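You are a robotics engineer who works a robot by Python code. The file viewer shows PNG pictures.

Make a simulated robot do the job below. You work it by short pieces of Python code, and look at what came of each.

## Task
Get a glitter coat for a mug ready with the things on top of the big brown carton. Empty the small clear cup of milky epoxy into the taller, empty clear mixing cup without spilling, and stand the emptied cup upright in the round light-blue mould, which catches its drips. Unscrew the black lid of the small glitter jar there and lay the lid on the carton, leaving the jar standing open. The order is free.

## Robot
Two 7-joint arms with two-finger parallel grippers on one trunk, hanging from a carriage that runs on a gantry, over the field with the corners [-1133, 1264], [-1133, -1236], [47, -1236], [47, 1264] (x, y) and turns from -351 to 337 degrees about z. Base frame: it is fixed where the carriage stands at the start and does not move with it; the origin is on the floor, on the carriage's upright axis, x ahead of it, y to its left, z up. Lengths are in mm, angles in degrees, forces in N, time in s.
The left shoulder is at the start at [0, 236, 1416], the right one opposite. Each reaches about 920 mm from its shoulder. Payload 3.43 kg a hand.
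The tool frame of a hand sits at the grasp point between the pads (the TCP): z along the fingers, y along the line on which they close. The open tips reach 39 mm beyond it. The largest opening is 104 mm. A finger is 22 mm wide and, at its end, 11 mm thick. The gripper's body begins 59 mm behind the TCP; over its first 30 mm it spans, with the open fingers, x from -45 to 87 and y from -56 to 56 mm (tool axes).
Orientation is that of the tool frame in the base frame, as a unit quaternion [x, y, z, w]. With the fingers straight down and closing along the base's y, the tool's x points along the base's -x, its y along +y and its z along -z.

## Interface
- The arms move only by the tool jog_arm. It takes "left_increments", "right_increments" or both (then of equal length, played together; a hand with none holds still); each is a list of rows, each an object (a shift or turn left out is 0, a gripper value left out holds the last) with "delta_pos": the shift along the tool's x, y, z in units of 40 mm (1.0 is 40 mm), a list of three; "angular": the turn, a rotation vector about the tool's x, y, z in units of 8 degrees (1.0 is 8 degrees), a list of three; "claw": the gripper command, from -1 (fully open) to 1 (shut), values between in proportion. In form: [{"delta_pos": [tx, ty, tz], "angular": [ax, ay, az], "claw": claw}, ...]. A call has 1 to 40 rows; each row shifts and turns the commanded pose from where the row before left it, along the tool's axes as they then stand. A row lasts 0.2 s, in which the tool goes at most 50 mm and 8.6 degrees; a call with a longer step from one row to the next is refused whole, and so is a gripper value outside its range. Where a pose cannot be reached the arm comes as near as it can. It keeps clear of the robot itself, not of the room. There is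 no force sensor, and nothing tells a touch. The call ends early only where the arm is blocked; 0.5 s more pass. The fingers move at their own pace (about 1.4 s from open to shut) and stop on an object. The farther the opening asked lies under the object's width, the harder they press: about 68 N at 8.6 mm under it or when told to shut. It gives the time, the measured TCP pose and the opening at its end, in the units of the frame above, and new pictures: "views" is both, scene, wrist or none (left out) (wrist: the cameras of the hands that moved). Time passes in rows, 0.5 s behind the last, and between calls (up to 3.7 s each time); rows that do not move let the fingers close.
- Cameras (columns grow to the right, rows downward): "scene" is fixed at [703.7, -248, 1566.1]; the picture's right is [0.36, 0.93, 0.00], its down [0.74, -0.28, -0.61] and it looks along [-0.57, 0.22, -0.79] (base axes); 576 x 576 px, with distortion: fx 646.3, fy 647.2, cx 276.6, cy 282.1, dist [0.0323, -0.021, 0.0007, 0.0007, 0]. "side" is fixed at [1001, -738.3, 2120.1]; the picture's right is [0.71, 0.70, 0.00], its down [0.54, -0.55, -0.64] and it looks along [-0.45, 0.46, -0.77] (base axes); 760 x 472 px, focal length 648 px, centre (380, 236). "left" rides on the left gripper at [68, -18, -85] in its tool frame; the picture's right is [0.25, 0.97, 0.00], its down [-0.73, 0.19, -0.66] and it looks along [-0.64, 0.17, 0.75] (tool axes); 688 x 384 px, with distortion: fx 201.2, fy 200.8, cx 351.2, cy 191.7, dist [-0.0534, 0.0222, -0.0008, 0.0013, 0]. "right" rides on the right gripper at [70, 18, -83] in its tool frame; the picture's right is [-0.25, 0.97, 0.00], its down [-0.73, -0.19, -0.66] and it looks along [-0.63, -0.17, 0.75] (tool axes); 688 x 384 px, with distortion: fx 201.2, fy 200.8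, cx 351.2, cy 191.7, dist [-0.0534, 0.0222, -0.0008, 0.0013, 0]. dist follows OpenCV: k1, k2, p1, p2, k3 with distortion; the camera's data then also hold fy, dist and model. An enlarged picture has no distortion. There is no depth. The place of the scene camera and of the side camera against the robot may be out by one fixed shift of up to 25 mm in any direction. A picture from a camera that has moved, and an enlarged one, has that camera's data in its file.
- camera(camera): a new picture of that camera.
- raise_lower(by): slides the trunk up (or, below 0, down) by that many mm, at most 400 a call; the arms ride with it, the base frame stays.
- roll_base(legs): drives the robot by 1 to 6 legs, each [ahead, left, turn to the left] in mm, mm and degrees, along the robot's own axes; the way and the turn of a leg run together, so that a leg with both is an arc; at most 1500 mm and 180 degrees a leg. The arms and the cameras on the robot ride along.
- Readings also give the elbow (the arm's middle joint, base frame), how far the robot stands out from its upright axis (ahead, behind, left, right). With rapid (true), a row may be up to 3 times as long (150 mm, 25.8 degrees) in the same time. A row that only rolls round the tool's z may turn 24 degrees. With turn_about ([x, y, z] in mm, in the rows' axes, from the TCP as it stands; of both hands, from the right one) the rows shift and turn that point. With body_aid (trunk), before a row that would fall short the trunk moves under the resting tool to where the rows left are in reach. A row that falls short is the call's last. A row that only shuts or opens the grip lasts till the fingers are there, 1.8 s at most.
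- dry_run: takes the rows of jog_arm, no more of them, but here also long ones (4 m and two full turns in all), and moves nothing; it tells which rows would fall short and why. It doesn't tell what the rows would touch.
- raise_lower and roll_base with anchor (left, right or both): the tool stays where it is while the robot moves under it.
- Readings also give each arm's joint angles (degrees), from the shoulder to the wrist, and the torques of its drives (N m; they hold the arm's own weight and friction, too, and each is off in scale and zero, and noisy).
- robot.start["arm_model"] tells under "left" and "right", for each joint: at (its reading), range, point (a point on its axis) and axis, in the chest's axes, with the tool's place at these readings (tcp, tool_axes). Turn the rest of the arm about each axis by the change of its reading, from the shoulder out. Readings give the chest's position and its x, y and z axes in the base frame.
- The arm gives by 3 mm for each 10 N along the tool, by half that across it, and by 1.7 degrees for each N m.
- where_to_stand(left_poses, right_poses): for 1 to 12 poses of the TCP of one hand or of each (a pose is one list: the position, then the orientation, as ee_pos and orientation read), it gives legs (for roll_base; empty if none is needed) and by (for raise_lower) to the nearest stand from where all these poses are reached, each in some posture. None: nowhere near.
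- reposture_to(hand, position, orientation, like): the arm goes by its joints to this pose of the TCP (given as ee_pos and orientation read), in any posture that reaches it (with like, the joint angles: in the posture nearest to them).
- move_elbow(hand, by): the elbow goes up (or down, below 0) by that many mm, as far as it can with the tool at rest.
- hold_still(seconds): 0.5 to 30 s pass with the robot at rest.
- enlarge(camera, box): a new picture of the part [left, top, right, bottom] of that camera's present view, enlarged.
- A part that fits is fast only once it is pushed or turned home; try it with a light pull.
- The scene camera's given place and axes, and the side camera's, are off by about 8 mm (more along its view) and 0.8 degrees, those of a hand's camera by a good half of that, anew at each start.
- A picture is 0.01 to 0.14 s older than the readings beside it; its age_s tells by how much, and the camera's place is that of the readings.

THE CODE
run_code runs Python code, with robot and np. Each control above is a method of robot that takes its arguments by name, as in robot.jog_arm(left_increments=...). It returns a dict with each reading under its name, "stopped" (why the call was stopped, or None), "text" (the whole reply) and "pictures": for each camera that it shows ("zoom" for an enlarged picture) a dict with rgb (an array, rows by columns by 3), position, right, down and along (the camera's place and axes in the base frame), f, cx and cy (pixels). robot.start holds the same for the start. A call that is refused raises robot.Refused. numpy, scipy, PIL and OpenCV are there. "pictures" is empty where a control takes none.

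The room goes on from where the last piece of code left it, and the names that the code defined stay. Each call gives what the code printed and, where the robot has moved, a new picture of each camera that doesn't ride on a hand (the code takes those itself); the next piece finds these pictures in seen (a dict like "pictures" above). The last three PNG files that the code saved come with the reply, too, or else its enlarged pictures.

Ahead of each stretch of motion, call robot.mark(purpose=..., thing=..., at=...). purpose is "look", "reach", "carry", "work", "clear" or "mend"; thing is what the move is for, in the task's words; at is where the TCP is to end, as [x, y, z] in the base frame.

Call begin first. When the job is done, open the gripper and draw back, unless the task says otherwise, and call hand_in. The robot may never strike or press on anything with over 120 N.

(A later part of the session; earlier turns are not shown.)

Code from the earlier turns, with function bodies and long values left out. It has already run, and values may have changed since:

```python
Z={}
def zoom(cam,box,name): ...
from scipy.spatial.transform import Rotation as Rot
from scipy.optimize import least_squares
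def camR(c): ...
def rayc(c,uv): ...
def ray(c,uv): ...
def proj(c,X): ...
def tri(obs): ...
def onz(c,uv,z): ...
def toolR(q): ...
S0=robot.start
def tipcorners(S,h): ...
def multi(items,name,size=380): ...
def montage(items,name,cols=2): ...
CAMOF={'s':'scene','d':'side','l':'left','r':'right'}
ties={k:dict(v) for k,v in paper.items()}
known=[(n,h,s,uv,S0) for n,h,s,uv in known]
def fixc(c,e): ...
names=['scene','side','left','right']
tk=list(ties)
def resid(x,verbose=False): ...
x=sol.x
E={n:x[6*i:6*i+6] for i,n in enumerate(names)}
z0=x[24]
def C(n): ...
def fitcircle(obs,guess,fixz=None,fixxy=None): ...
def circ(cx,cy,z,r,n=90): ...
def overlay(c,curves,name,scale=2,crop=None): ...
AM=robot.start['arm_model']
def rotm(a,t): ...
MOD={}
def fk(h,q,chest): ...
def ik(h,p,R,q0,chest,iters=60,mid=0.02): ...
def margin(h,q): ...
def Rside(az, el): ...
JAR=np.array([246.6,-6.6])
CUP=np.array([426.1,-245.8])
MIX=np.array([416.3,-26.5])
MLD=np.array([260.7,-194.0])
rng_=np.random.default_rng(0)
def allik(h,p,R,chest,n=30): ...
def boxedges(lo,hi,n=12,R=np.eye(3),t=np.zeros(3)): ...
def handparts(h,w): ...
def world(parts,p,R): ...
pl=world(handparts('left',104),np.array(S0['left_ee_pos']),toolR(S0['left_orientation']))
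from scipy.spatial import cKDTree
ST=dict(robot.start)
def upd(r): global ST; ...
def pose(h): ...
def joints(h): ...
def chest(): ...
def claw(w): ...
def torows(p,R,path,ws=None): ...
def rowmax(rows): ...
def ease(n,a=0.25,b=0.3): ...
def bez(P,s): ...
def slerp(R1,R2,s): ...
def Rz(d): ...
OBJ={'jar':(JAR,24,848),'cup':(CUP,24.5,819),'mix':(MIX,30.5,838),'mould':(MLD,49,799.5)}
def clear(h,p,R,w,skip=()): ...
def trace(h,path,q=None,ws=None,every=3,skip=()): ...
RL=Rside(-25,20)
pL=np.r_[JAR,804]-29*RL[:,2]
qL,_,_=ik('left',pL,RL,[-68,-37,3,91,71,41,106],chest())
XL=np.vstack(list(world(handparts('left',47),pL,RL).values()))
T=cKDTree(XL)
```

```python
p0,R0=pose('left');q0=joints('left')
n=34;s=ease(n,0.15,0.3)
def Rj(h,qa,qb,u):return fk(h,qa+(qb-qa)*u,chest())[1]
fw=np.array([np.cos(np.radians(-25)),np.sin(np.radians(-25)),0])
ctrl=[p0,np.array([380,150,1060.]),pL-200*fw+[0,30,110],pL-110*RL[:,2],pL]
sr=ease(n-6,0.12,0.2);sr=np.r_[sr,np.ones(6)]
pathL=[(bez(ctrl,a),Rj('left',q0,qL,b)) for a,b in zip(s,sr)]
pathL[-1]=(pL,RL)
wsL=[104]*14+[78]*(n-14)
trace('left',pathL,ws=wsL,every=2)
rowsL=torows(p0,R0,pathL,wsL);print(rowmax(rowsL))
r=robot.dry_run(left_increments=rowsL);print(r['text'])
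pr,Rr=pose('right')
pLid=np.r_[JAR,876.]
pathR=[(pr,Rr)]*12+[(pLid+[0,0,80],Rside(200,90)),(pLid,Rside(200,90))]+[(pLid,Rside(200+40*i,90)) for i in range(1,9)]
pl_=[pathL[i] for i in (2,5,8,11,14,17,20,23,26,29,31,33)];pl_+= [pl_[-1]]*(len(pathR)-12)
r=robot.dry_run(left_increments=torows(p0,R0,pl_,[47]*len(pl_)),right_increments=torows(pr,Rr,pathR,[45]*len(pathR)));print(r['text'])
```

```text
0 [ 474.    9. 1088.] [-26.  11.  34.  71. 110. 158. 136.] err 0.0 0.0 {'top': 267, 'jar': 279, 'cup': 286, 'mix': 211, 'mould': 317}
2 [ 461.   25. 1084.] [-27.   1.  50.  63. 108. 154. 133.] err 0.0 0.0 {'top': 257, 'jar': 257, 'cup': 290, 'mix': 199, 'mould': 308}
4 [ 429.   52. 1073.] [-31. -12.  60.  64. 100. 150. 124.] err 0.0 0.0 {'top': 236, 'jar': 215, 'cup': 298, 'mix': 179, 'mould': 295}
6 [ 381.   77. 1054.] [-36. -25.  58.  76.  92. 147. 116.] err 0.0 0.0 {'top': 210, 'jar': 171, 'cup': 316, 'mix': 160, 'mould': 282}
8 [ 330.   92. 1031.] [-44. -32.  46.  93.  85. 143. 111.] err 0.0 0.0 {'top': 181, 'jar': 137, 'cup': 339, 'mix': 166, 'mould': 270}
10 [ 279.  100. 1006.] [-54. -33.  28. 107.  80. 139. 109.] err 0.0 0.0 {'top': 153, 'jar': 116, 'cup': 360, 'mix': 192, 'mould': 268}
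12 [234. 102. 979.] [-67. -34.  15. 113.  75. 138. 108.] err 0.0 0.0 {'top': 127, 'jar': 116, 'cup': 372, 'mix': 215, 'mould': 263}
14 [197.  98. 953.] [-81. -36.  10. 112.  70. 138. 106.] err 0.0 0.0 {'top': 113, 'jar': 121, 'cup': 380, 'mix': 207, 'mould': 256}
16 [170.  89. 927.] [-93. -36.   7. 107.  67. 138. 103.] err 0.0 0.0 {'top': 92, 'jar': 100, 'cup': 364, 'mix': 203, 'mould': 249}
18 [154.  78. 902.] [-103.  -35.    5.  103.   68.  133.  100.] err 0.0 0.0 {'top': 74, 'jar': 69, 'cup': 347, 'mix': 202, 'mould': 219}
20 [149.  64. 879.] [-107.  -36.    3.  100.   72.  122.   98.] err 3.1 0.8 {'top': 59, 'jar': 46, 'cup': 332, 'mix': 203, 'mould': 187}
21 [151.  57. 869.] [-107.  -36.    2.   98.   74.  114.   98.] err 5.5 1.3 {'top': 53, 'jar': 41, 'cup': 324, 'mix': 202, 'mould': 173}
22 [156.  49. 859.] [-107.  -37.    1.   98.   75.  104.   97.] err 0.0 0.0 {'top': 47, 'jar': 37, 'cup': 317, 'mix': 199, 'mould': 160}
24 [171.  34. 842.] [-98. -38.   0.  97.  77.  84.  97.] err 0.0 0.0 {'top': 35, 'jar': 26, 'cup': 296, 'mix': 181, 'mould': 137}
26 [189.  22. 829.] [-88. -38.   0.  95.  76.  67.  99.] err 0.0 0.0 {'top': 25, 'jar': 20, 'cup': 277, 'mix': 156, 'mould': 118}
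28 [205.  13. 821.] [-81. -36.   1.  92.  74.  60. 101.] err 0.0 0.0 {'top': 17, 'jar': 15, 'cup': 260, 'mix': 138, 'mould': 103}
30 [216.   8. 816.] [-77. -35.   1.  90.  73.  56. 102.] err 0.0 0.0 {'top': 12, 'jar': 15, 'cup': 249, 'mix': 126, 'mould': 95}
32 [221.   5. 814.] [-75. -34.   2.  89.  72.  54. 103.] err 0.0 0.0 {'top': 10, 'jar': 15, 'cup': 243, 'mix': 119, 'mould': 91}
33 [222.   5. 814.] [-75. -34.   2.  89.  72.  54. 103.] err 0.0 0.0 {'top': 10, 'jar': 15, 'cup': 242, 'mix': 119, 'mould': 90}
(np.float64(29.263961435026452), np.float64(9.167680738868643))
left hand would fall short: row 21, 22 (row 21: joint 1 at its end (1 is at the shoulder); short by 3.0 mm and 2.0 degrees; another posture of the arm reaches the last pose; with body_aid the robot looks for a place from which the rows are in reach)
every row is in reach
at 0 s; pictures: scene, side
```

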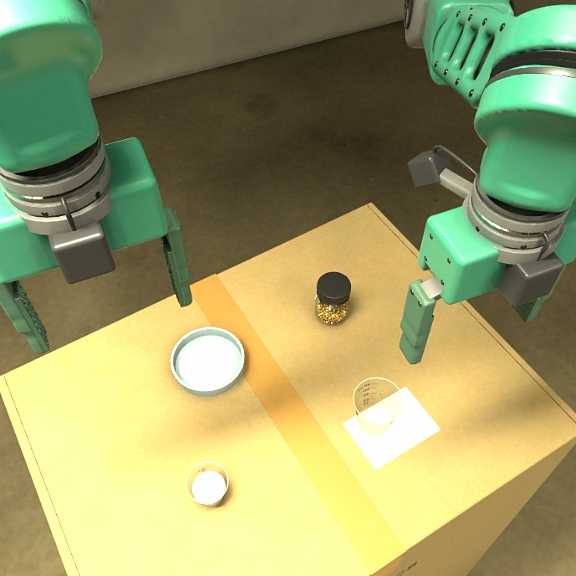

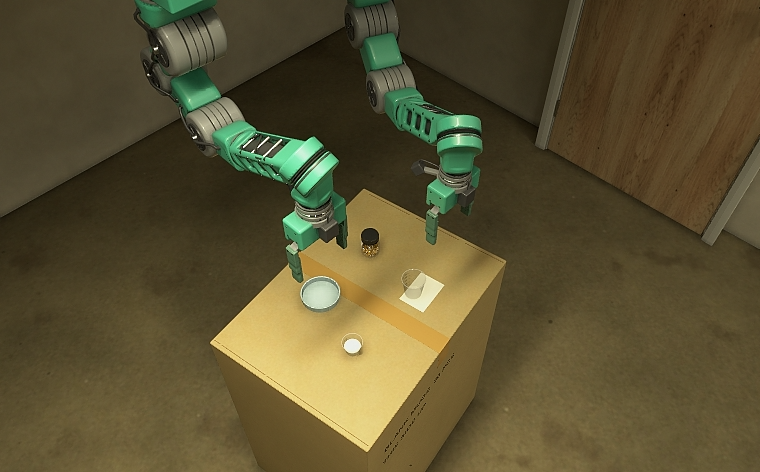

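```python
RL=Rside(-30,20);pL=np.r_[JAR,804]-29*RL[:,2]
qL,_,_=ik('left',pL,RL,qL,chest());print(qL)
fw=np.array([np.cos(np.radians(-30)),np.sin(np.radians(-30)),0])
n=32;s=ease(n,0.15,0.35)
ctrl=[p0,np.array([420,110,1060.]),pL-50*fw+[30,30,160],pL-70*fw+[0,0,45],pL]
sr=ease(n-6,0.12,0.2);sr=np.r_[sr,np.ones(6)]
pathL=[(bez(ctrl,a),Rj('left',q0,qL,b)) for a,b in zip(s,sr)]
pathL[-1]=(pL,RL)
wsL=[104]*10+[80]*(n-10)
trace('left',pathL,ws=wsL,every=2)
rowsL=torows(p0,R0,pathL,wsL);print(rowmax(rowsL))
r=robot.dry_run(left_increments=rowsL);print(r['text'])
```

```text
[-69.41 -35.84   1.78  89.94  66.95  43.64 109.06]
0 [ 474.    9. 1088.] [-26.  11.  34.  71. 110. 158. 136.] err 0.0 0.0 {'top': 267, 'jar': 279, 'cup': 286, 'mix': 211, 'mould': 317}
2 [ 465.   22. 1083.] [-28.   2.  49.  62. 106. 153. 133.] err 0.0 0.0 {'top': 254, 'jar': 259, 'cup': 287, 'mix': 197, 'mould': 308}
4 [ 442.   42. 1072.] [-33.  -8.  57.  62.  97. 148. 125.] err 0.0 0.0 {'top': 232, 'jar': 221, 'cup': 292, 'mix': 175, 'mould': 294}
6 [ 407.   58. 1055.] [-39. -18.  55.  70.  89. 143. 118.] err 0.0 0.0 {'top': 207, 'jar': 182, 'cup': 299, 'mix': 152, 'mould': 282}
8 [ 368.   65. 1034.] [-46. -23.  45.  83.  83. 137. 113.] err 0.0 0.0 {'top': 181, 'jar': 150, 'cup': 310, 'mix': 141, 'mould': 261}
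10 [ 329.   68. 1010.] [-55. -25.  29.  96.  78. 131. 110.] err 0.0 0.0 {'top': 165, 'jar': 125, 'cup': 317, 'mix': 150, 'mould': 247}
12 [292.  66. 983.] [-64. -26.  15. 104.  74. 124. 109.] err 0.0 0.0 {'top': 141, 'jar': 99, 'cup': 320, 'mix': 160, 'mould': 231}
14 [259.  60. 955.] [-74. -29.   9. 104.  72. 118. 108.] err 0.0 0.0 {'top': 118, 'jar': 86, 'cup': 321, 'mix': 158, 'mould': 214}
16 [232.  53. 927.] [-82. -32.   5. 102.  71. 110. 107.] err 0.0 0.0 {'top': 97, 'jar': 75, 'cup': 298, 'mix': 147, 'mould': 204}
18 [213.  45. 898.] [-89. -35.   3. 100.  72. 100. 106.] err 0.0 0.0 {'top': 77, 'jar': 48, 'cup': 283, 'mix': 148, 'mould': 172}
20 [203.  35. 871.] [-89. -38.   1.  99.  74.  83. 104.] err 0.0 0.0 {'top': 59, 'jar': 12, 'cup': 277, 'mix': 157, 'mould': 139}
22 [202.  27. 849.] [-83. -39.  -0.  98.  73.  64. 103.] err 0.0 0.0 {'top': 42, 'jar': 7, 'cup': 272, 'mix': 148, 'mould': 121}
24 [206.  19. 834.] [-76. -39.  -0.  97.  71.  50. 105.] err 0.0 0.0 {'top': 29, 'jar': 14, 'cup': 266, 'mix': 135, 'mould': 111}
26 [213.  13. 823.] [-73. -37.   0.  94.  69.  47. 107.] err 0.0 0.0 {'top': 19, 'jar': 15, 'cup': 257, 'mix': 126, 'mould': 101}
28 [219.   9. 817.] [-71. -36.   0.  92.  68.  45. 108.] err 0.0 0.0 {'top': 13, 'jar': 16, 'cup': 250, 'mix': 119, 'mould': 95}
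30 [223.   7. 814.] [-70. -35.   1.  91.  67.  44. 109.] err 0.0 0.0 {'top': 10, 'jar': 16, 'cup': 246, 'mix': 115, 'mould': 92}
31 [223.   7. 814.] [-69. -35.   1.  91.  67.  44. 109.] err 0.0 0.0 {'top': 10, 'jar': 16, 'cup': 246, 'mix': 114, 'mould': 91}
(np.float64(23.209901285238324), np.float64(10.11103304347011))
every row is in reach
at 0 s; pictures: scene, side
```

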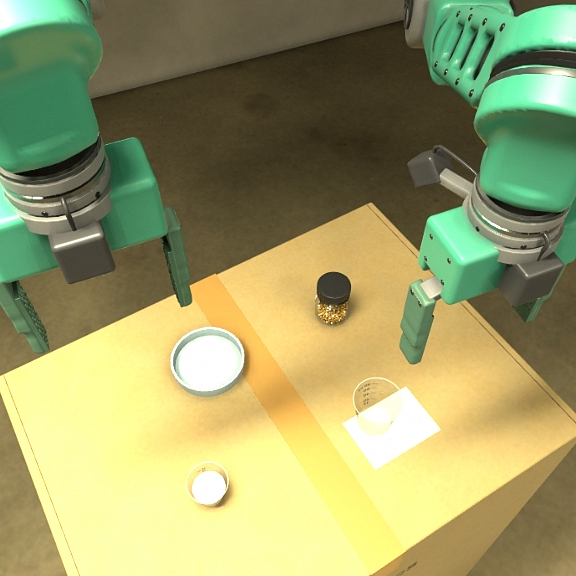

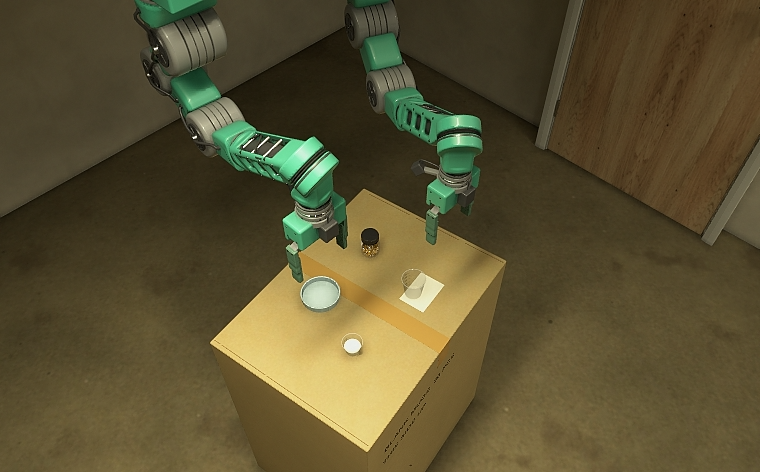

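```python
def rotpath(f,s):
    u=np.linspace(0,1,201);Rs=[f(v) for v in u]
    a=np.r_[0,np.cumsum([Rot.from_matrix(A.T@B).magnitude() for A,B in zip(Rs,Rs[1:])])]
    return [f(np.interp(v*a[-1],a,u)) for v in s],np.degrees(a[-1])
pre=pL-42*fw+[0,0,38]
n=29;s=ease(n,0.12,0.25)
Rs,tot=rotpath(lambda u:Rj('left',q0,qL,u),ease(n,0.1,0.2));print(tot)
ctrl=[p0,np.array([400,90,1070.]),pre+[10,35,110],pre]
pathL=[(bez(ctrl,a),R) for a,R in zip(s,Rs)];pathL[-1]=(pre,RL)
wsL=[104]*12+[80]*(n-12)
trace('left',pathL,ws=wsL,every=2)
rowsL=torows(p0,R0,pathL,wsL);print(rowmax(rowsL))
r=robot.dry_run(left_increments=rowsL);print(r['text'])
```

```text
205.48143867931498
0 [ 474.    9. 1088.] [-26.  11.  34.  71. 110. 158. 136.] err 0.0 0.0 {'top': 267, 'jar': 279, 'cup': 286, 'mix': 211, 'mould': 317}
2 [ 462.   20. 1084.] [-29.   2.  50.  61. 105. 153. 132.] err 0.0 0.0 {'top': 255, 'jar': 256, 'cup': 287, 'mix': 197, 'mould': 306}
4 [ 438.   36. 1076.] [-34.  -8.  58.  60.  96. 149. 125.] err 0.0 0.0 {'top': 236, 'jar': 220, 'cup': 289, 'mix': 178, 'mould': 292}
6 [ 410.   47. 1064.] [-39. -17.  58.  67.  88. 144. 118.] err 0.0 0.0 {'top': 216, 'jar': 188, 'cup': 297, 'mix': 159, 'mould': 283}
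8 [ 379.   55. 1049.] [-46. -22.  50.  78.  82. 139. 112.] err 0.0 0.0 {'top': 196, 'jar': 163, 'cup': 306, 'mix': 148, 'mould': 267}
10 [ 347.   60. 1031.] [-52. -24.  36.  91.  77. 133. 108.] err 0.0 0.0 {'top': 177, 'jar': 136, 'cup': 320, 'mix': 149, 'mould': 256}
12 [ 315.   62. 1010.] [-60. -25.  21. 102.  75. 126. 106.] err 0.0 0.0 {'top': 167, 'jar': 123, 'cup': 320, 'mix': 159, 'mould': 246}
14 [284.  61. 988.] [-67. -27.  11. 107.  73. 119. 105.] err 0.0 0.0 {'top': 149, 'jar': 106, 'cup': 326, 'mix': 166, 'mould': 232}
16 [256.  58. 964.] [-75. -32.   8. 107.  72. 113. 105.] err 0.0 0.0 {'top': 130, 'jar': 96, 'cup': 317, 'mix': 163, 'mould': 222}
18 [231.  53. 939.] [-83. -35.   5. 106.  72. 107. 104.] err 0.0 0.0 {'top': 111, 'jar': 83, 'cup': 300, 'mix': 155, 'mould': 214}
20 [210.  46. 912.] [-89. -37.   3. 104.  72.  99. 103.] err 0.0 0.0 {'top': 92, 'jar': 61, 'cup': 289, 'mix': 157, 'mould': 180}
22 [196.  39. 886.] [-92. -39.   1. 102.  74.  88. 102.] err 0.0 0.0 {'top': 73, 'jar': 28, 'cup': 286, 'mix': 167, 'mould': 151}
24 [189.  33. 867.] [-90. -41.  -0. 102.  75.  74. 100.] err 0.0 0.0 {'top': 60, 'jar': 18, 'cup': 287, 'mix': 165, 'mould': 136}
26 [187.  29. 856.] [-86. -42.  -1. 102.  75.  62. 100.] err 0.0 0.0 {'top': 51, 'jar': 23, 'cup': 288, 'mix': 159, 'mould': 131}
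28 [187.  28. 852.] [-84. -43.  -1. 102.  75.  58.  99.] err 0.0 0.0 {'top': 48, 'jar': 25, 'cup': 288, 'mix': 156, 'mould': 130}
(np.float64(19.050849116287978), np.float64(8.336016528396533))
every row is in reach
at 0 s; pictures: scene, side
```

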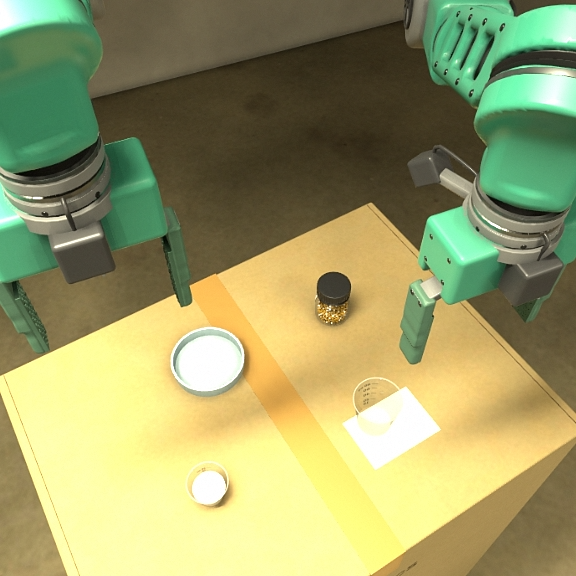

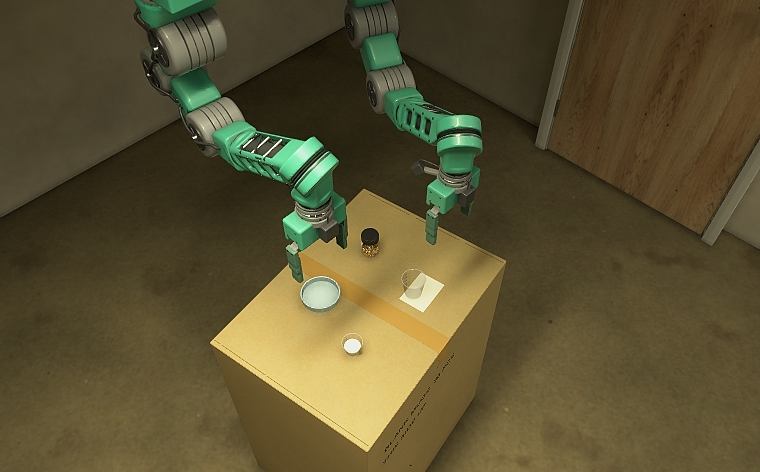

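```python
n=26;s=ease(n,0.12,0.25);sr=ease(n,0.1,0.2)
pathL2=[(bez(ctrl,a),slerp(R0,RL,b)) for a,b in zip(s,sr)]
wsL2=[104]*12+[80]*(n-12)
trace('left',pathL2,ws=wsL2,every=2)
rowsL2=torows(p0,R0,pathL2,wsL2);print(rowmax(rowsL2))
r=robot.dry_run(left_increments=rowsL2);print(r['text'])
```

```text
0 [ 474.    9. 1088.] [-25.  11.  33.  73. 112. 158. 138.] err 0.0 0.0 {'top': 267, 'jar': 281, 'cup': 287, 'mix': 212, 'mould': 318}
2 [ 458.   23. 1083.] [-22.   6.  33.  79. 119. 157. 147.] err 0.0 0.0 {'top': 256, 'jar': 263, 'cup': 293, 'mix': 211, 'mould': 321}
4 [ 430.   39. 1073.] [-18.   4.  20.  96. 130. 156. 160.] err 0.0 0.0 {'top': 238, 'jar': 229, 'cup': 300, 'mix': 198, 'mould': 318}
6 [ 397.   51. 1058.] [-14.   3.   4. 114. 146. 146. 172.] err 0.0 7.4 {'top': 218, 'jar': 192, 'cup': 304, 'mix': 184, 'mould': 309}
8 [ 363.   58. 1040.] [-11.  -8.   2. 122. 163. 130. 172.] err 0.0 27.5 {'top': 197, 'jar': 156, 'cup': 306, 'mix': 174, 'mould': 286}
9 [ 345.   60. 1029.] [-10. -12.   1. 125. 164. 125. 172.] err 20.5 34.1 {'top': 185, 'jar': 139, 'cup': 307, 'mix': 172, 'mould': 272}
10 [ 327.   62. 1018.] [ -8. -16.  -1. 127. 164. 120. 172.] err 42.1 40.5 {'top': 174, 'jar': 123, 'cup': 307, 'mix': 171, 'mould': 259}
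11 [ 309.   62. 1006.] [ -6. -20.  -2. 129. 164. 116. 172.] err 63.1 46.9 {'top': 163, 'jar': 107, 'cup': 308, 'mix': 164, 'mould': 246}
12 [292.  61. 994.] [ -4. -24.  -3. 131. 164. 113. 172.] err 83.6 53.0 {'top': 157, 'jar': 96, 'cup': 309, 'mix': 156, 'mould': 234}
13 [275.  60. 981.] [ -1. -27.  -4. 132. 164. 110. 172.] err 104.0 58.7 {'top': 146, 'jar': 82, 'cup': 310, 'mix': 152, 'mould': 223}
14 [259.  58. 968.] [  2. -31.  -5. 133. 164. 108. 172.] err 124.2 63.9 {'top': 134, 'jar': 69, 'cup': 310, 'mix': 148, 'mould': 211}
15 [245.  56. 954.] [  6. -34.  -6. 133. 164. 107. 172.] err 144.0 68.3 {'top': 123, 'jar': 58, 'cup': 311, 'mix': 145, 'mould': 200}
16 [231.  53. 939.] [ 10. -37.  -7. 132. 164. 105. 172.] err 163.1 71.8 {'top': 111, 'jar': 49, 'cup': 312, 'mix': 144, 'mould': 189}
17 [219.  49. 925.] [ 15. -41.  -8. 132. 164. 105. 172.] err 181.2 74.3 {'top': 100, 'jar': 41, 'cup': 313, 'mix': 145, 'mould': 179}
18 [208.  45. 910.] [ 21. -44.  -8. 130. 164. 105. 172.] err 197.4 75.5 {'top': 88, 'jar': 34, 'cup': 312, 'mix': 146, 'mould': 169}
19 [200.  41. 895.] [ 28. -46.  -9. 128. 164. 106. 172.] err 210.3 75.5 {'top': 77, 'jar': 31, 'cup': 308, 'mix': 149, 'mould': 159}
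20 [194.  37. 882.] [ 36. -49. -10. 125. 164. 107. 172.] err 218.4 73.8 {'top': 68, 'jar': 31, 'cup': 303, 'mix': 151, 'mould': 150}
21 [190.  34. 871.] [ 44. -52. -10. 123. 164. 108. 172.] err 220.0 70.6 {'top': 61, 'jar': 29, 'cup': 298, 'mix': 152, 'mould': 143}
22 [188.  31. 863.] [ 53. -54. -11. 120. 164. 109. 172.] err 214.8 65.9 {'top': 55, 'jar': 27, 'cup': 294, 'mix': 154, 'mould': 137}
23 [187.  30. 857.] [ 89. -62. -13. 115. 164. 114. 172.] err 121.6 32.6 {'top': 51, 'jar': 26, 'cup': 291, 'mix': 155, 'mould': 133}
24 [187.  28. 853.] [ 78. -61. -11. 114. 164. 112. 172.] err 159.8 44.1 {'top': 49, 'jar': 25, 'cup': 289, 'mix': 156, 'mould': 131}
25 [187.  28. 852.] [ 60. -58. -10. 115. 164. 109. 172.] err 214.9 63.6 {'top': 48, 'jar': 25, 'cup': 288, 'mix': 156, 'mould': 130}
(np.float64(21.24016054939238), np.float64(7.037077331547967))
left hand would fall short: row 7, 8, 9, 10, 11, 12, 13, 14, 15, 16, 17, 18, 19, 20, 21, 22, 23, 24, 25 (row 7: joint 7 at its end (1 is at the shoulder); short by 9.0 mm and 4.0 degrees; another posture of the arm reaches the last pose; with body_aid the robot looks for a place from which the rows are in reach)
at 0 s; pictures: scene, side
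```

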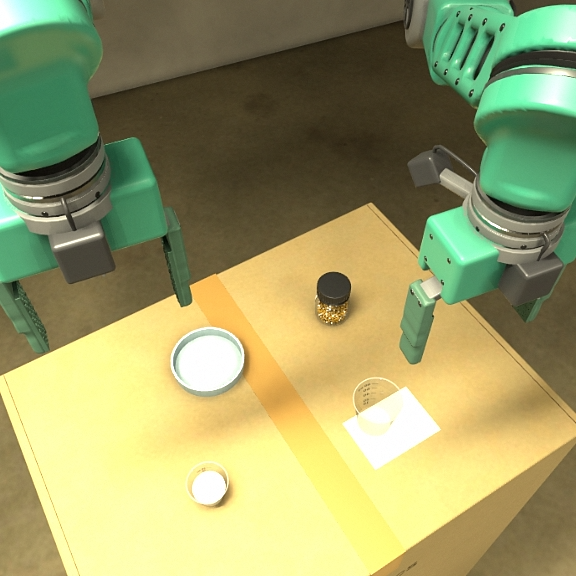

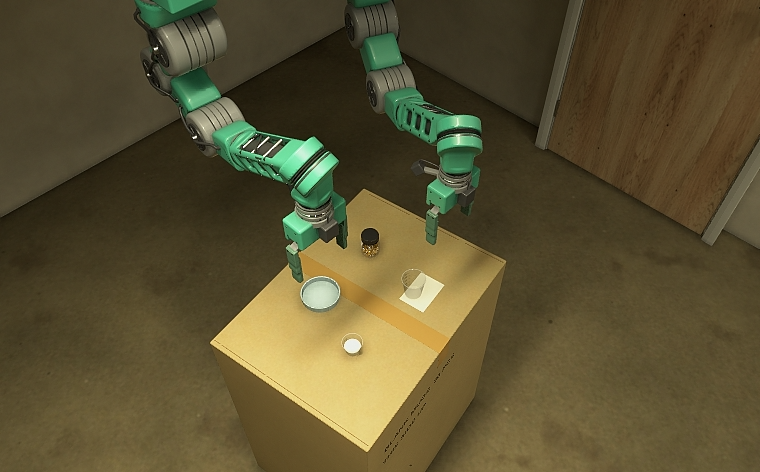

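```python
def report(r,h,tgt=None):
    p,R=pose(h)
    print('t',r.get('t'),'stopped',r['stopped'],h,p,'w',ST[h+'_grip_width'],'q',joints(h),'chest',chest())
    if tgt is not None:print('  err',p-tgt[0],np.degrees(Rot.from_matrix(R@tgt[1].T).as_rotvec()))
robot.mark(purpose='reach',thing='glitter jar',at=[float(v) for v in pL])
r=upd(robot.jog_arm(left_increments=rowsL,views='wrist'));report(r,'left',(pre,RL));print(r['text'])
c=fixc(r['pictures']['left'],E['left'])
jarcv=lambda J:[circ(*J,847,22.5),circ(*J,834.5,22.7),circ(*J,781,23.5),circ(*J,820,23.7)]
overlay(c,jarcv(JAR),'o1',2)
zoom('left',[270,60,440,210],'l_jar');overlay(C('l_jar'),jarcv(JAR),'o2',2)
```

```text
t 6.3 stopped None left [187.4  29.  853. ] w 80.6 q [-83.1 -49.1  13.4  92.1  72.5  57.  102.7] chest [  -0.6   -1.  1424.2]
  err [0.77 0.97 1.08] [-0.14 -0.07  0.07]
t: 6.3
left_ee_pos: [187.4, 29.0, 853.0]
left_orientation: [0.791, -0.211, 0.555, 0.149]
left_grip_width: 80.6
left_joint angles: [-83.1, -49.1, 13.4, 92.1, 72.5, 57.0, 102.7]
left_joint torques: [-0.1, -4.31, 5.76, 8.96, -0.71, 0.01, -0.18]
left_elbow: [-22.8, 424.9, 1164.1]
right_ee_pos: [386.4, -278.2, 1151.1]
right_orientation: [0.001, 1.0, 0.0, 0.001]
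right_grip_width: 104.0
right_joint angles: [6.2, -40.5, 88.1, 70.8, 104.7, 165.0, 98.5]
right_joint torques: [-0.97, 8.61, 16.67, 8.59, -0.09, 0.02, 0.05]
right_elbow: [41.6, -241.0, 1216.6]
left joints allow a turn about the tool's z of: [280.0, -70.0]
trunk travel left (down, up): [-589.0, 51.0]
robot x, y, heading: [-2.7, -1.3, -0.2]
stands out: [440.0, 183.0, 495.0, 344.0]
chest position: [-0.6, -1.0, 1424.2]
chest axes: [[1.0, 0.0, 0.0], [0.0, 1.0, -0.0001], [0.0, 0.0001, 1.0]]
l_jar (382, 688, 3) {'position': array([147.3,  73.4, 945.5]), 'right': array([-0.41, -0.88,  0.24]), 'down': array([-0.85,  0.26, -0.46]), 'along': array([ 0.34, -0.39, -0.85]), 'f': 499.9, 'cx': 334.7, 'cy': 335.9, 'age_s': 0.053}
at 6 s; pictures: scene, side, o1.png, l_jar.png, o2.png
```

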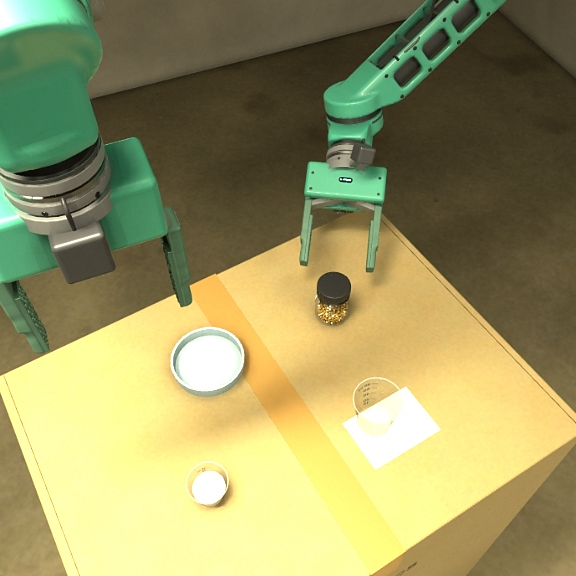

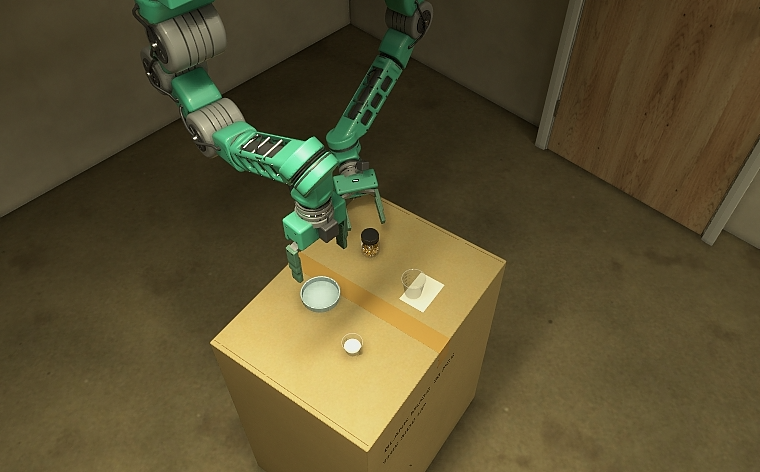

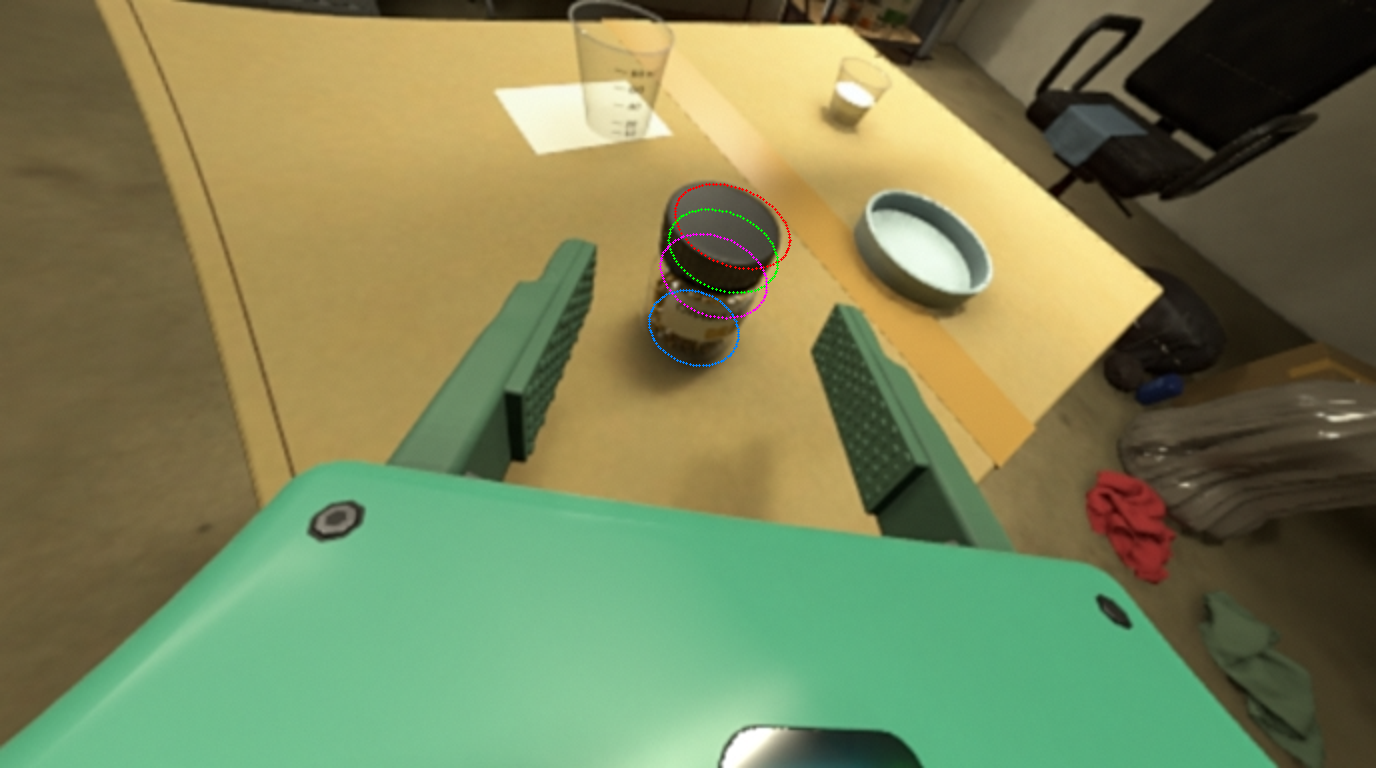

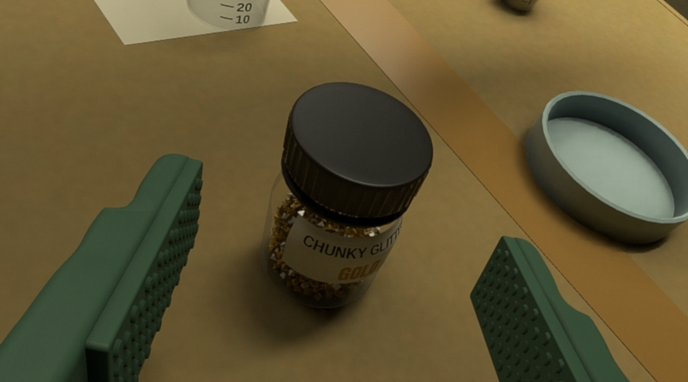

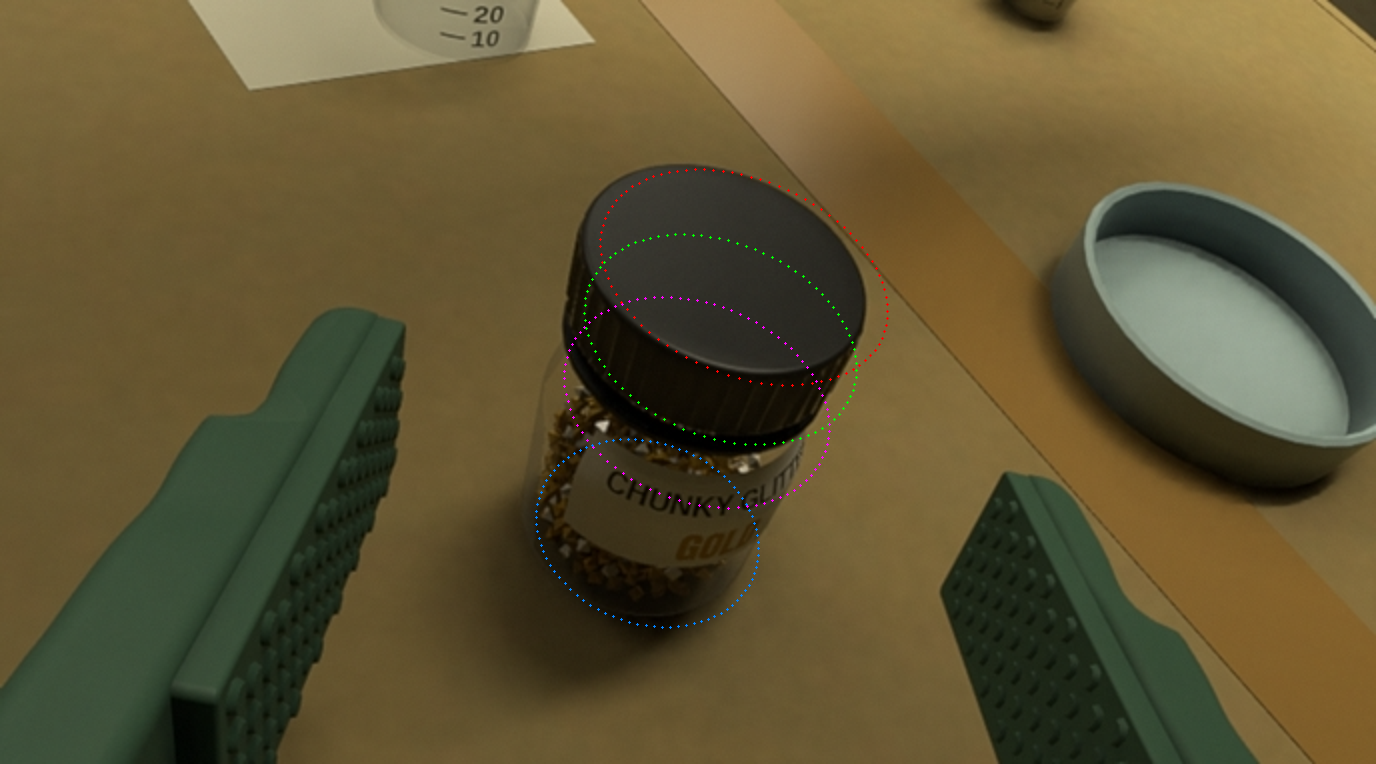

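```python
S1=dict(ST)
zoom('scene',[290,235,386,331],'s_lf3');zoom('side',[335,190,405,265],'d_lf3')
montage([('left',[235,15,355,85],'l_paper2'),('left',[470,125,600,245],'l_tape2'),('left',[385,5,465,70],'l_cup2'),('left',[415,85,515,165],'l_mould2')],'m1')
for n in['s_lf3','d_lf3','l_jar']:
    print(n,{k[:2]:proj(C(n),v)[0].round(0).tolist() for k,v in tipcorners(S1,'left').items() if k[2]==0})
TP=dict(zip(tk,x[28:].reshape(-1,2)))
for n in['l_paper2','l_tape2']:
    print(n,{k:proj(C(n),np.r_[v,z0])[0].round(0).tolist() for k,v in TP.items()})
```

```text
s_lf3 (576, 576, 3) {'position': array([ 703.7, -248. , 1566.1]), 'right': array([0.36, 0.93, 0.  ]), 'down': array([ 0.74, -0.28, -0.61]), 'along': array([-0.57,  0.22, -0.79]), 'f': 3882.7, 'cx': -80.7, 'cy': 282.6, 'age_s': 0.071}
d_lf3 (472, 760, 3) {'position': array([1001. , -738.3, 2120.1]), 'right': array([0.71, 0.7 , 0.  ]), 'down': array([ 0.54, -0.55, -0.64]), 'along': array([-0.45,  0.46, -0.77]), 'f': 4080.6, 'cx': 442.9, 'cy': 289.5, 'age_s': 0.067}
m1 382 688
s_lf3 {(-1, -1): [454.0, 239.0], (-1, 1): [107.0, 204.0], (1, -1): [460.0, 208.0], (1, 1): [105.0, 173.0]}
d_lf3 {(-1, -1): [454.0, 223.0], (-1, 1): [265.0, 264.0], (1, -1): [459.0, 203.0], (1, 1): [268.0, 244.0]}
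l_jar {(-1, -1): [207.0, 233.0], (-1, 1): [472.0, 292.0], (1, -1): [215.0, 158.0], (1, 1): [505.0, 231.0]}
l_paper2 {'A': [579.0, 290.0], 'B': [223.0, 340.0], 'C': [105.0, 166.0], 'D': [455.0, 144.0], 'c1': [-6.0, 2623.0], 'c2': [1863.0, 697.0], 'c3': [-780.0, -30.0], 'c4': [1021.0, -6.0], 't1': [388.0, -22.0], 't2': [512.0, -20.0]}
l_tape2 {'A': [-274.0, -178.0], 'B': [-489.0, -148.0], 'C': [-560.0, -253.0], 'D': [-349.0, -266.0], 'c1': [-626.0, 1227.0], 'c2': [499.0, 67.0], 'c3': [-1092.0, -371.0], 'c4': [-8.0, -356.0], 't1': [-389.0, -366.0], 't2': [-314.0, -365.0]}
at 6 s; pictures: s_lf3.png, d_lf3.png, m1.png
```

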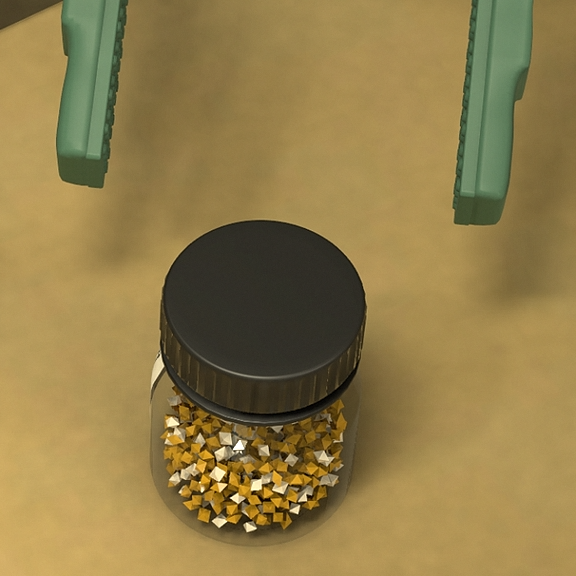

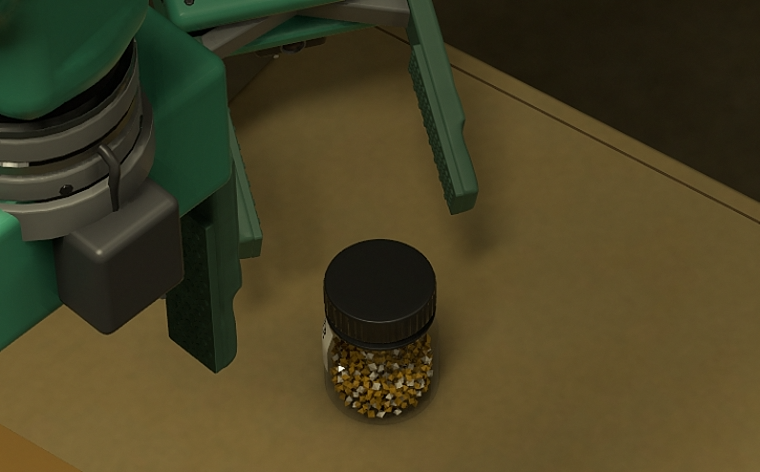

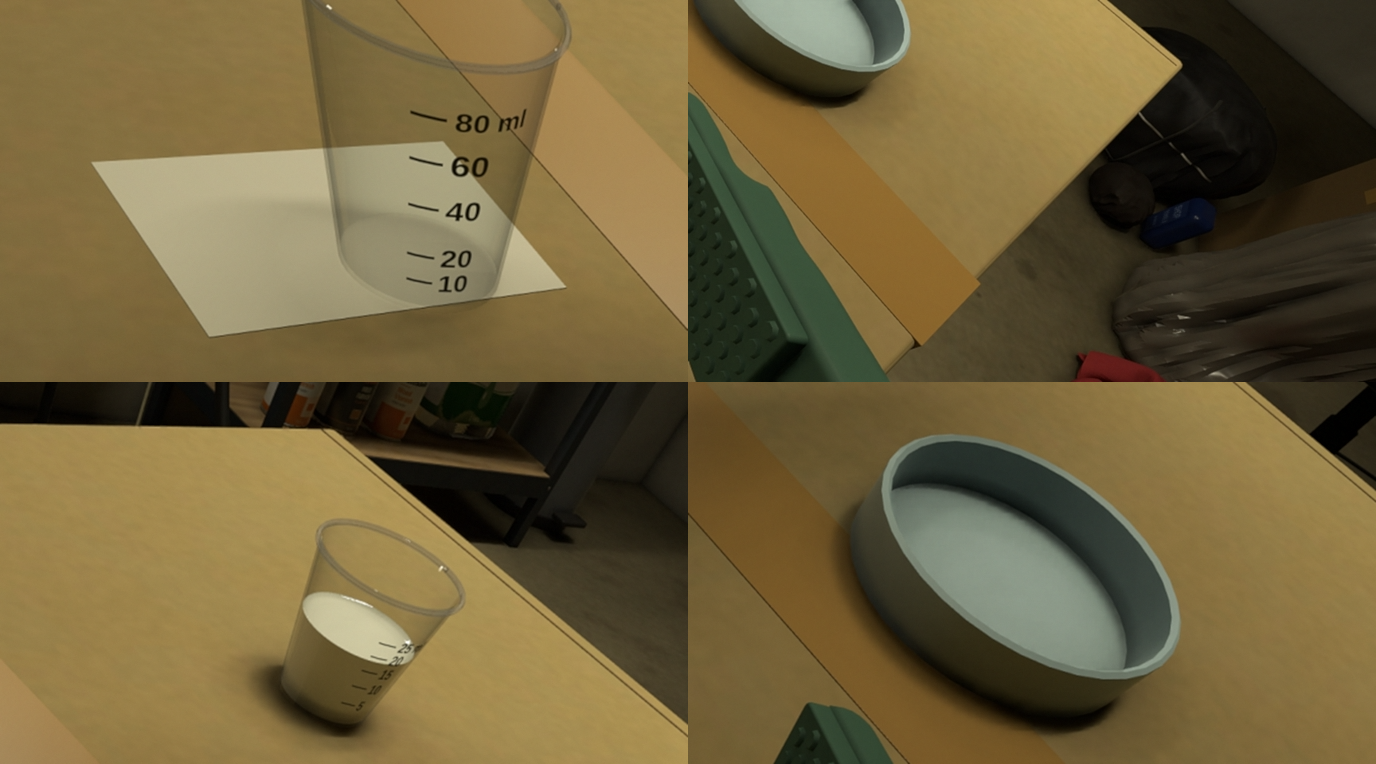

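```python
ties['A']['l_paper2']=(566,287);ties['B']['l_paper2']=(209.5,337);ties['C']['l_paper2']=(91.5,162.5);ties['D']['l_paper2']=(443,141.5)
ties['c2']['l_tape2']=(1176.5-688,66);ties['c4']['l_cup2']=(324,431-382)
for n,s_,uv in [('s_lf3',(-1,-1),(454,224)),('s_lf3',(1,-1),(460,194)),('s_lf3',(-1,1),(103,187)),('s_lf3',(1,1),(101,158)),
 ('d_lf3',(-1,-1),(450,214)),('d_lf3',(1,-1),(455,195)),('d_lf3',(-1,1),(260,256)),('d_lf3',(1,1),(262,237)),
 ('l_jar',(1,-1),(202.5,161)),('l_jar',(1,1),(503,236)),('l_jar',(-1,1),(470,296))]:
    known.append((n,'left',s_,uv,S1))
circles={'lid':dict(g=[246.6,-6.6,847,22.5],obs={'s_jar':[(192,180),(291,100),(396,178),(296,255)],'d_jar2':[(305,168),(381,111),(457,168),(381,224)],'l_jar':[(291,119),(342,82),(433,152),(383,187)]}),
 'mould':dict(g=[260.5,-194,799,48.8],obs={'s_mould':[(64,300),(300,90),(506,265),(272,474)],'d_cup':[(217,147),(312,67),(406,141),(309,221)],'l_mould2':[(193,108),(258,52),(492,236),(417,297)]}),
 'cup':dict(g=[426,-246,818.5,24.2],obs={'s_cup':[(155,290),(288,153),(412,270),(278,406)],'d_cup':[(412,378),(462,335),(511,377),(461,421)],'r_cup':[(261,215),(360,99),(451,200),(350,313)],'l_cup2':[(316,155),(345,137),(466,214),(435,234)]}),
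 'mix':dict(g=[416,-26,838,30],obs={'s_mix':[(93,172),(215,64),(355,192),(232,300)],'d_jar':[(387,287),(442,242),(499,287),(443,332)],'l_paper':[(196,108),(304,252),(409,118)],'r_paper':[(279,215),(328,273),(453,135),(405,78)],'l_paper2':[(572,32),(505,74)]})}
STATE={n:S0 for n in Z};
for n in['s_lf3','d_lf3','l_jar','l_paper2','l_tape2','l_cup2','l_mould2']:STATE[n]=S1
def bundle(verbose=True):
    global E,z0,CIR,PN,PAD
    tk=list(ties);ck=list(circles)
    pk=sorted({(S['t'],h) for n,h,s_,uv,S in known}|{(STATE[n]['t'],CAMOF[n[0]]) for n in STATE if n[0] in 'lr'})
    wk=sorted({round(S[h+'_grip_width']/5) for n,h,s_,uv,S in known})
    def unpack(x):
        i=25;d=dict(E={n:x[6*j:6*j+6] for j,n in enumerate(names)},z0=x[24])
        d['pad']=dict(zip(wk,x[i:i+3*len(wk)].reshape(-1,3)));i+=3*len(wk)
        d['pn']=dict(zip(pk,x[i:i+6*len(pk)].reshape(-1,6)));i+=6*len(pk)
        d['pts']=dict(zip(tk,x[i:i+2*len(tk)].reshape(-1,2)));i+=2*len(tk)
        d['cir']=dict(zip(ck,x[i:].reshape(-1,4)));return d
    def f(x,v=False):
        d=unpack(x);out=[];cc={}
        def cam(n):
            if n not in cc:
                h=CAMOF[n[0]];c=fixc(Z[n],d['E'][h])
                if n[0] in 'lr':
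                    S=STATE[n];e=d['pn'][(S['t'],h)];Q=Rot.from_rotvec(np.radians(e[3:])).as_matrix();p=np.array(S[h+'_ee_pos'])
                    c['position']=p+e[:3]+Q@(c['position']-p)
                    for k in('right','down','along'):c[k]=Q@c[k]
                cc[n]=c
            return cc[n]
        for k in tk:
            for n,uv in ties[k].items():
                r=proj(cam(n),np.r_[d['pts'][k],d['z0']+(0.3 if k[0] in 'ABCDt' else 0)])[0]-uv;out+=list(r)
                if v and np.abs(r).max()>1.5:print(k,n,r)
        for n,h,s_,uv,S in known:
            pad=d['pad'][round(S[h+'_grip_width']/5)];e=d['pn'][(S['t'],h)];Q=Rot.from_rotvec(np.radians(e[3:])).as_matrix()
            X=np.array(S[h+'_ee_pos'])+e[:3]+Q@toolR(S[h+'_orientation'])@np.array([s_[0]*(11+pad[0]),s_[1]*(S[h+'_grip_width']/2+pad[1]),39+pad[2]])
            r=proj(cam(n),X)[0]-uv;out+=list(r/1.5)
            if v and np.abs(r).max()>1.5:print(n,s_,r)
        for k in ck:
            cx,cy,cz,cr=d['cir'][k]
            for n,pts in circles[k]['obs'].items():
                for uv in pts:
                    X=onz(cam(n),uv,cz);r=np.hypot(X[0]-cx,X[1]-cy)-cr;out.append(r/0.4)
                    if v and abs(r)>0.6:print(k,n,uv,r)
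        for n in names:
            s=(20,0.8) if n in('scene','side') else (4,0.45)
            out+=list(d['E'][n][:3]/s[0])+list(d['E'][n][3:]/s[1])
        for k in wk:out+=list(d['pad'][k]/np.array([1,1,0.5 if k==21 else 5]))
        for k in pk:out+=list(d['pn'][k][:3]/0.7)+list(d['pn'][k][3:]/0.15)
        return np.array(out)
    x0=np.r_[np.concatenate([E[n] for n in names]),z0,np.zeros(3*len(wk)+6*len(pk)),np.concatenate([onz(C(list(ties[k])[0]),list(ties[k].values())[0],z0)[:2] for k in tk]),np.concatenate([circles[k]['g'] for k in ck])]
    sol=least_squares(f,x0);f(sol.x,verbose);d=unpack(sol.x)
    E=d['E'];z0=d['z0'];CIR=d['cir'];PN=d['pn'];PAD=d['pad']
    print('cost',sol.cost,'z0',z0);
    for k in('E','pad','pn','cir'):print(k,d[k])
    sd=unpack(np.sqrt(np.diag(np.linalg.inv(sol.jac.T@sol.jac))));print('sd',sd['z0'],sd['cir'],sd['pad'])
bundle()
```

```text
t2 l_tips [-0.21 -1.57]
d_lf (-1, 1) [-1.54  0.48]
l_tips (1, -1) [-4.36 -1.09]
l_tips (-1, -1) [-4.49  0.76]
l_tips (1, 1) [-3.5  -0.92]
l_tips (-1, 1) [-2.21 -0.76]
s_lf3 (-1, 1) [-1.5   0.19]
s_lf3 (1, 1) [-1.56 -1.17]
l_jar (1, -1) [4.79 1.18]
l_jar (1, 1) [ 2.57 -0.01]
l_jar (-1, 1) [2.54 0.19]
lid s_jar (192, 180) 0.9336801288804111
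lid s_jar (296, 255) -0.8164140804856288
cup d_cup (461, 421) -0.702159255974415
cup l_cup2 (345, 137) 0.7572008054517916
cup l_cup2 (435, 234) 0.7557737229956061
cost 62.99556074206336 z0 779.8773087384145
E {'scene': array([-5.28, 23.34, 18.37, -0.28, -0.61,  1.28]), 'side': array([-2.51, 21.47,  3.45,  0.12,  0.09,  0.29]), 'left': array([-4.44,  1.07, -0.18,  0.15,  0.03,  0.08]), 'right': array([ 1.48,  7.52,  4.39, -0.3 ,  0.1 , -0.14])}
pad {16: array([-0.37,  0.46, -2.52]), 21: array([-0.43,  0.53, -0.15])}
pn {(0.0, 'left'): array([ 0.51, -0.01,  0.21, -0.05,  0.01, -0.01]), (0.0, 'right'): array([ 0.3 ,  0.17, -0.56,  0.03, -0.01,  0.12]), (6.3, 'left'): array([-0.83, -0.13,  0.4 , -0.14,  0.09, -0.18])}
cir {'lid': array([247.21,  -5.88, 847.22,  22.15]), 'mould': array([ 260.52, -193.37,  797.8 ,   48.88]), 'cup': array([ 426.54, -245.16,  817.59,   24.34]), 'mix': array([416.47, -25.83, 837.11,  30.14])}
sd 0.6940881553579357 {'lid': array([0.65, 0.57, 0.65, 0.13]), 'mould': array([0.68, 0.59, 0.69, 0.16]), 'cup': array([0.64, 0.6 , 0.66, 0.11]), 'mix': array([0.55, 0.52, 0.64, 0.12])} {16: array([0.23, 0.16, 0.65]), 21: array([0.13, 0.16, 0.46])}
at 6 s; pictures: none, as the robot has not moved
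```

```python
for n,S,h in[('l_tips',S0,'left'),('l_jar',S1,'left'),('r_tips',S0,'right')]:
    R=toolR(S[h+'_orientation']);print(n,R.T@(Z[n]['position']-np.array(S[h+'_ee_pos'])));print(np.array2string((R.T@camR(Z[n])).T,precision=4))
r=robot.camera(camera='right');c=r['pictures']['right'];R=toolR(S1['right_orientation']);print(R.T@(c['position']-np.array(S1['right_ee_pos'])),c['position'],list(r.keys()))
for S in(S0,S1):
    for h in('left','right'):
        p,R,_,_=fk(h,S[h+'_joint angles'],np.array(S['chest position']));print(h,p-np.array(S[h+'_ee_pos']))
```

```text
l_tips [ 67.5 -16.6 -86.6]
[[ 0.2547  0.967   0.0001]
 [-0.7292  0.1921 -0.6567]
 [-0.6351  0.1672  0.7541]]
l_jar [ 67.68 -18.33 -84.96]
[[ 0.2545  0.9671  0.0017]
 [-0.7288  0.193  -0.657 ]
 [-0.6357  0.166   0.7539]]
r_tips [ 68.87  18.56 -83.64]
[[-0.251   0.968  -0.0007]
 [-0.7299 -0.1897 -0.6567]
 [-0.6358 -0.1643  0.7542]]
[ 68.77  18.56 -83.74] [ 317.5 -259.5 1234.7] ['stopped', 'text', 'taken', 'pictures']
left [1.41 0.18 0.77]
right [ 0.71  0.03 -0.21]
left [-0.48 -1.17 -0.25]
right [-0.05 -0.87  0.53]
at 6 s; pictures: none, as the robot has not moved
```

```python
MOUNT={'left':np.array([67.8,-17.9,-85.2]),'right':np.array([69.6,18.2,-83.3])}
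def RcT(h):
    s=-1 if h=='left' else 1
    M=np.array([[-0.253*s,0.9675,0],[-0.7292,-0.191*s,-0.657],[-0.6356,-0.1662*s,0.7539]]).T
    u,_,vt=np.linalg.svd(M);return u@vt
def tcp_from_cam(h,c):
    R=camR(c)@RcT(h).T;return np.array(c['position'])-R@MOUNT[h],R
S0=dict(S0)
for S,h,n in[(S0,'left','l_tips'),(S0,'right','r_tips'),(S1,'left','l_jar')]:
    p,R=tcp_from_cam(h,Z[n]);print(p,S[h+'_ee_pos'],np.degrees(Rot.from_matrix(R@toolR(S[h+'_orientation']).T).as_rotvec()))
    S[h+'_ee_pos']=p;S[h+'_orientation']=Rot.from_matrix(R).as_quat()
known=[(n,h,s_,uv,S0 if S['t']==0 else S) for n,h,s_,uv,S in known]
for n in STATE:
    if STATE[n]['t']==0:STATE[n]=S0
bundle()
```

```text
[ 475.54    8.7  1089.47] [475.3, 7.3, 1088.1] [-0.01  0.02  0.09]
[ 387.24 -277.53 1151.41] [386.5, -278.1, 1151.1] [0.04 0.02 0.13]
[187.79  29.3  852.8 ] [187.4, 29.0, 853.0] [-0.03  0.04  0.11]
t2 l_tips [-0.06 -1.54]
lid s_jar (192, 180) 0.7050640463764992
lid s_jar (296, 255) -0.746165943057381
lid d_jar2 (457, 168) 0.6154960491593826
cup d_cup (461, 421) -0.6599450507412641
cup l_cup2 (345, 137) 0.754127275709557
cup l_cup2 (435, 234) 0.768291664064062
cost 32.649457070096034 z0 780.1266454709257
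E {'scene': array([-3.69, 23.12, 16.13, -0.25, -0.68,  1.24]), 'side': array([-0.23, 21.32, -0.37,  0.15,  0.02,  0.25]), 'left': array([-4.17,  2.17, -1.61,  0.12,  0.09,  0.01]), 'right': array([ 2.05,  7.94,  4.11, -0.36,  0.19, -0.2 ])}
pad {16: array([-0.34,  0.59, -4.34]), 21: array([-0.38,  0.78,  0.19])}
pn {(0.0, 'left'): array([ 0.42,  0.14, -0.43,  0.04, -0.01, -0.01]), (0.0, 'right'): array([-0.23,  0.08,  0.06, -0.  , -0.  ,  0.09]), (6.3, 'left'): array([-0.21, -0.2 ,  0.42, -0.06,  0.  , -0.04])}
cir {'lid': array([246.74,  -5.11, 847.71,  22.21]), 'mould': array([ 260.39, -192.96,  798.25,   48.99]), 'cup': array([ 426.93, -244.63,  817.98,   24.39]), 'mix': array([416.55, -24.88, 837.53,  30.22])}
sd 0.6938771376628524 {'lid': array([0.65, 0.57, 0.65, 0.13]), 'mould': array([0.68, 0.59, 0.69, 0.16]), 'cup': array([0.64, 0.6 , 0.66, 0.11]), 'mix': array([0.55, 0.52, 0.64, 0.12])} {16: array([0.23, 0.16, 0.65]), 21: array([0.13, 0.16, 0.46])}
at 6 s; pictures: none, as the robot has not moved
```

```python
zoom('scene',[290,160,405,275],'s_link');zoom('side',[325,155,400,230],'d_link');
```

```text
s_link (576, 576, 3) {'position': array([ 703.7, -248. , 1566.1]), 'right': array([0.36, 0.93, 0.  ]), 'down': array([ 0.74, -0.28, -0.61]), 'along': array([-0.57,  0.22, -0.79]), 'f': 3240.3, 'cx': -67.0, 'cy': 611.0, 'age_s': 0.071}
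d_link (472, 760, 3) {'position': array([1001. , -738.3, 2120.1]), 'right': array([0.71, 0.7 , 0.  ]), 'down': array([ 0.54, -0.55, -0.64]), 'along': array([-0.45,  0.46, -0.77]), 'f': 4080.6, 'cx': 490.1, 'cy': 509.8, 'age_s': 0.067}
at 6 s; pictures: s_link.png, d_link.png
```

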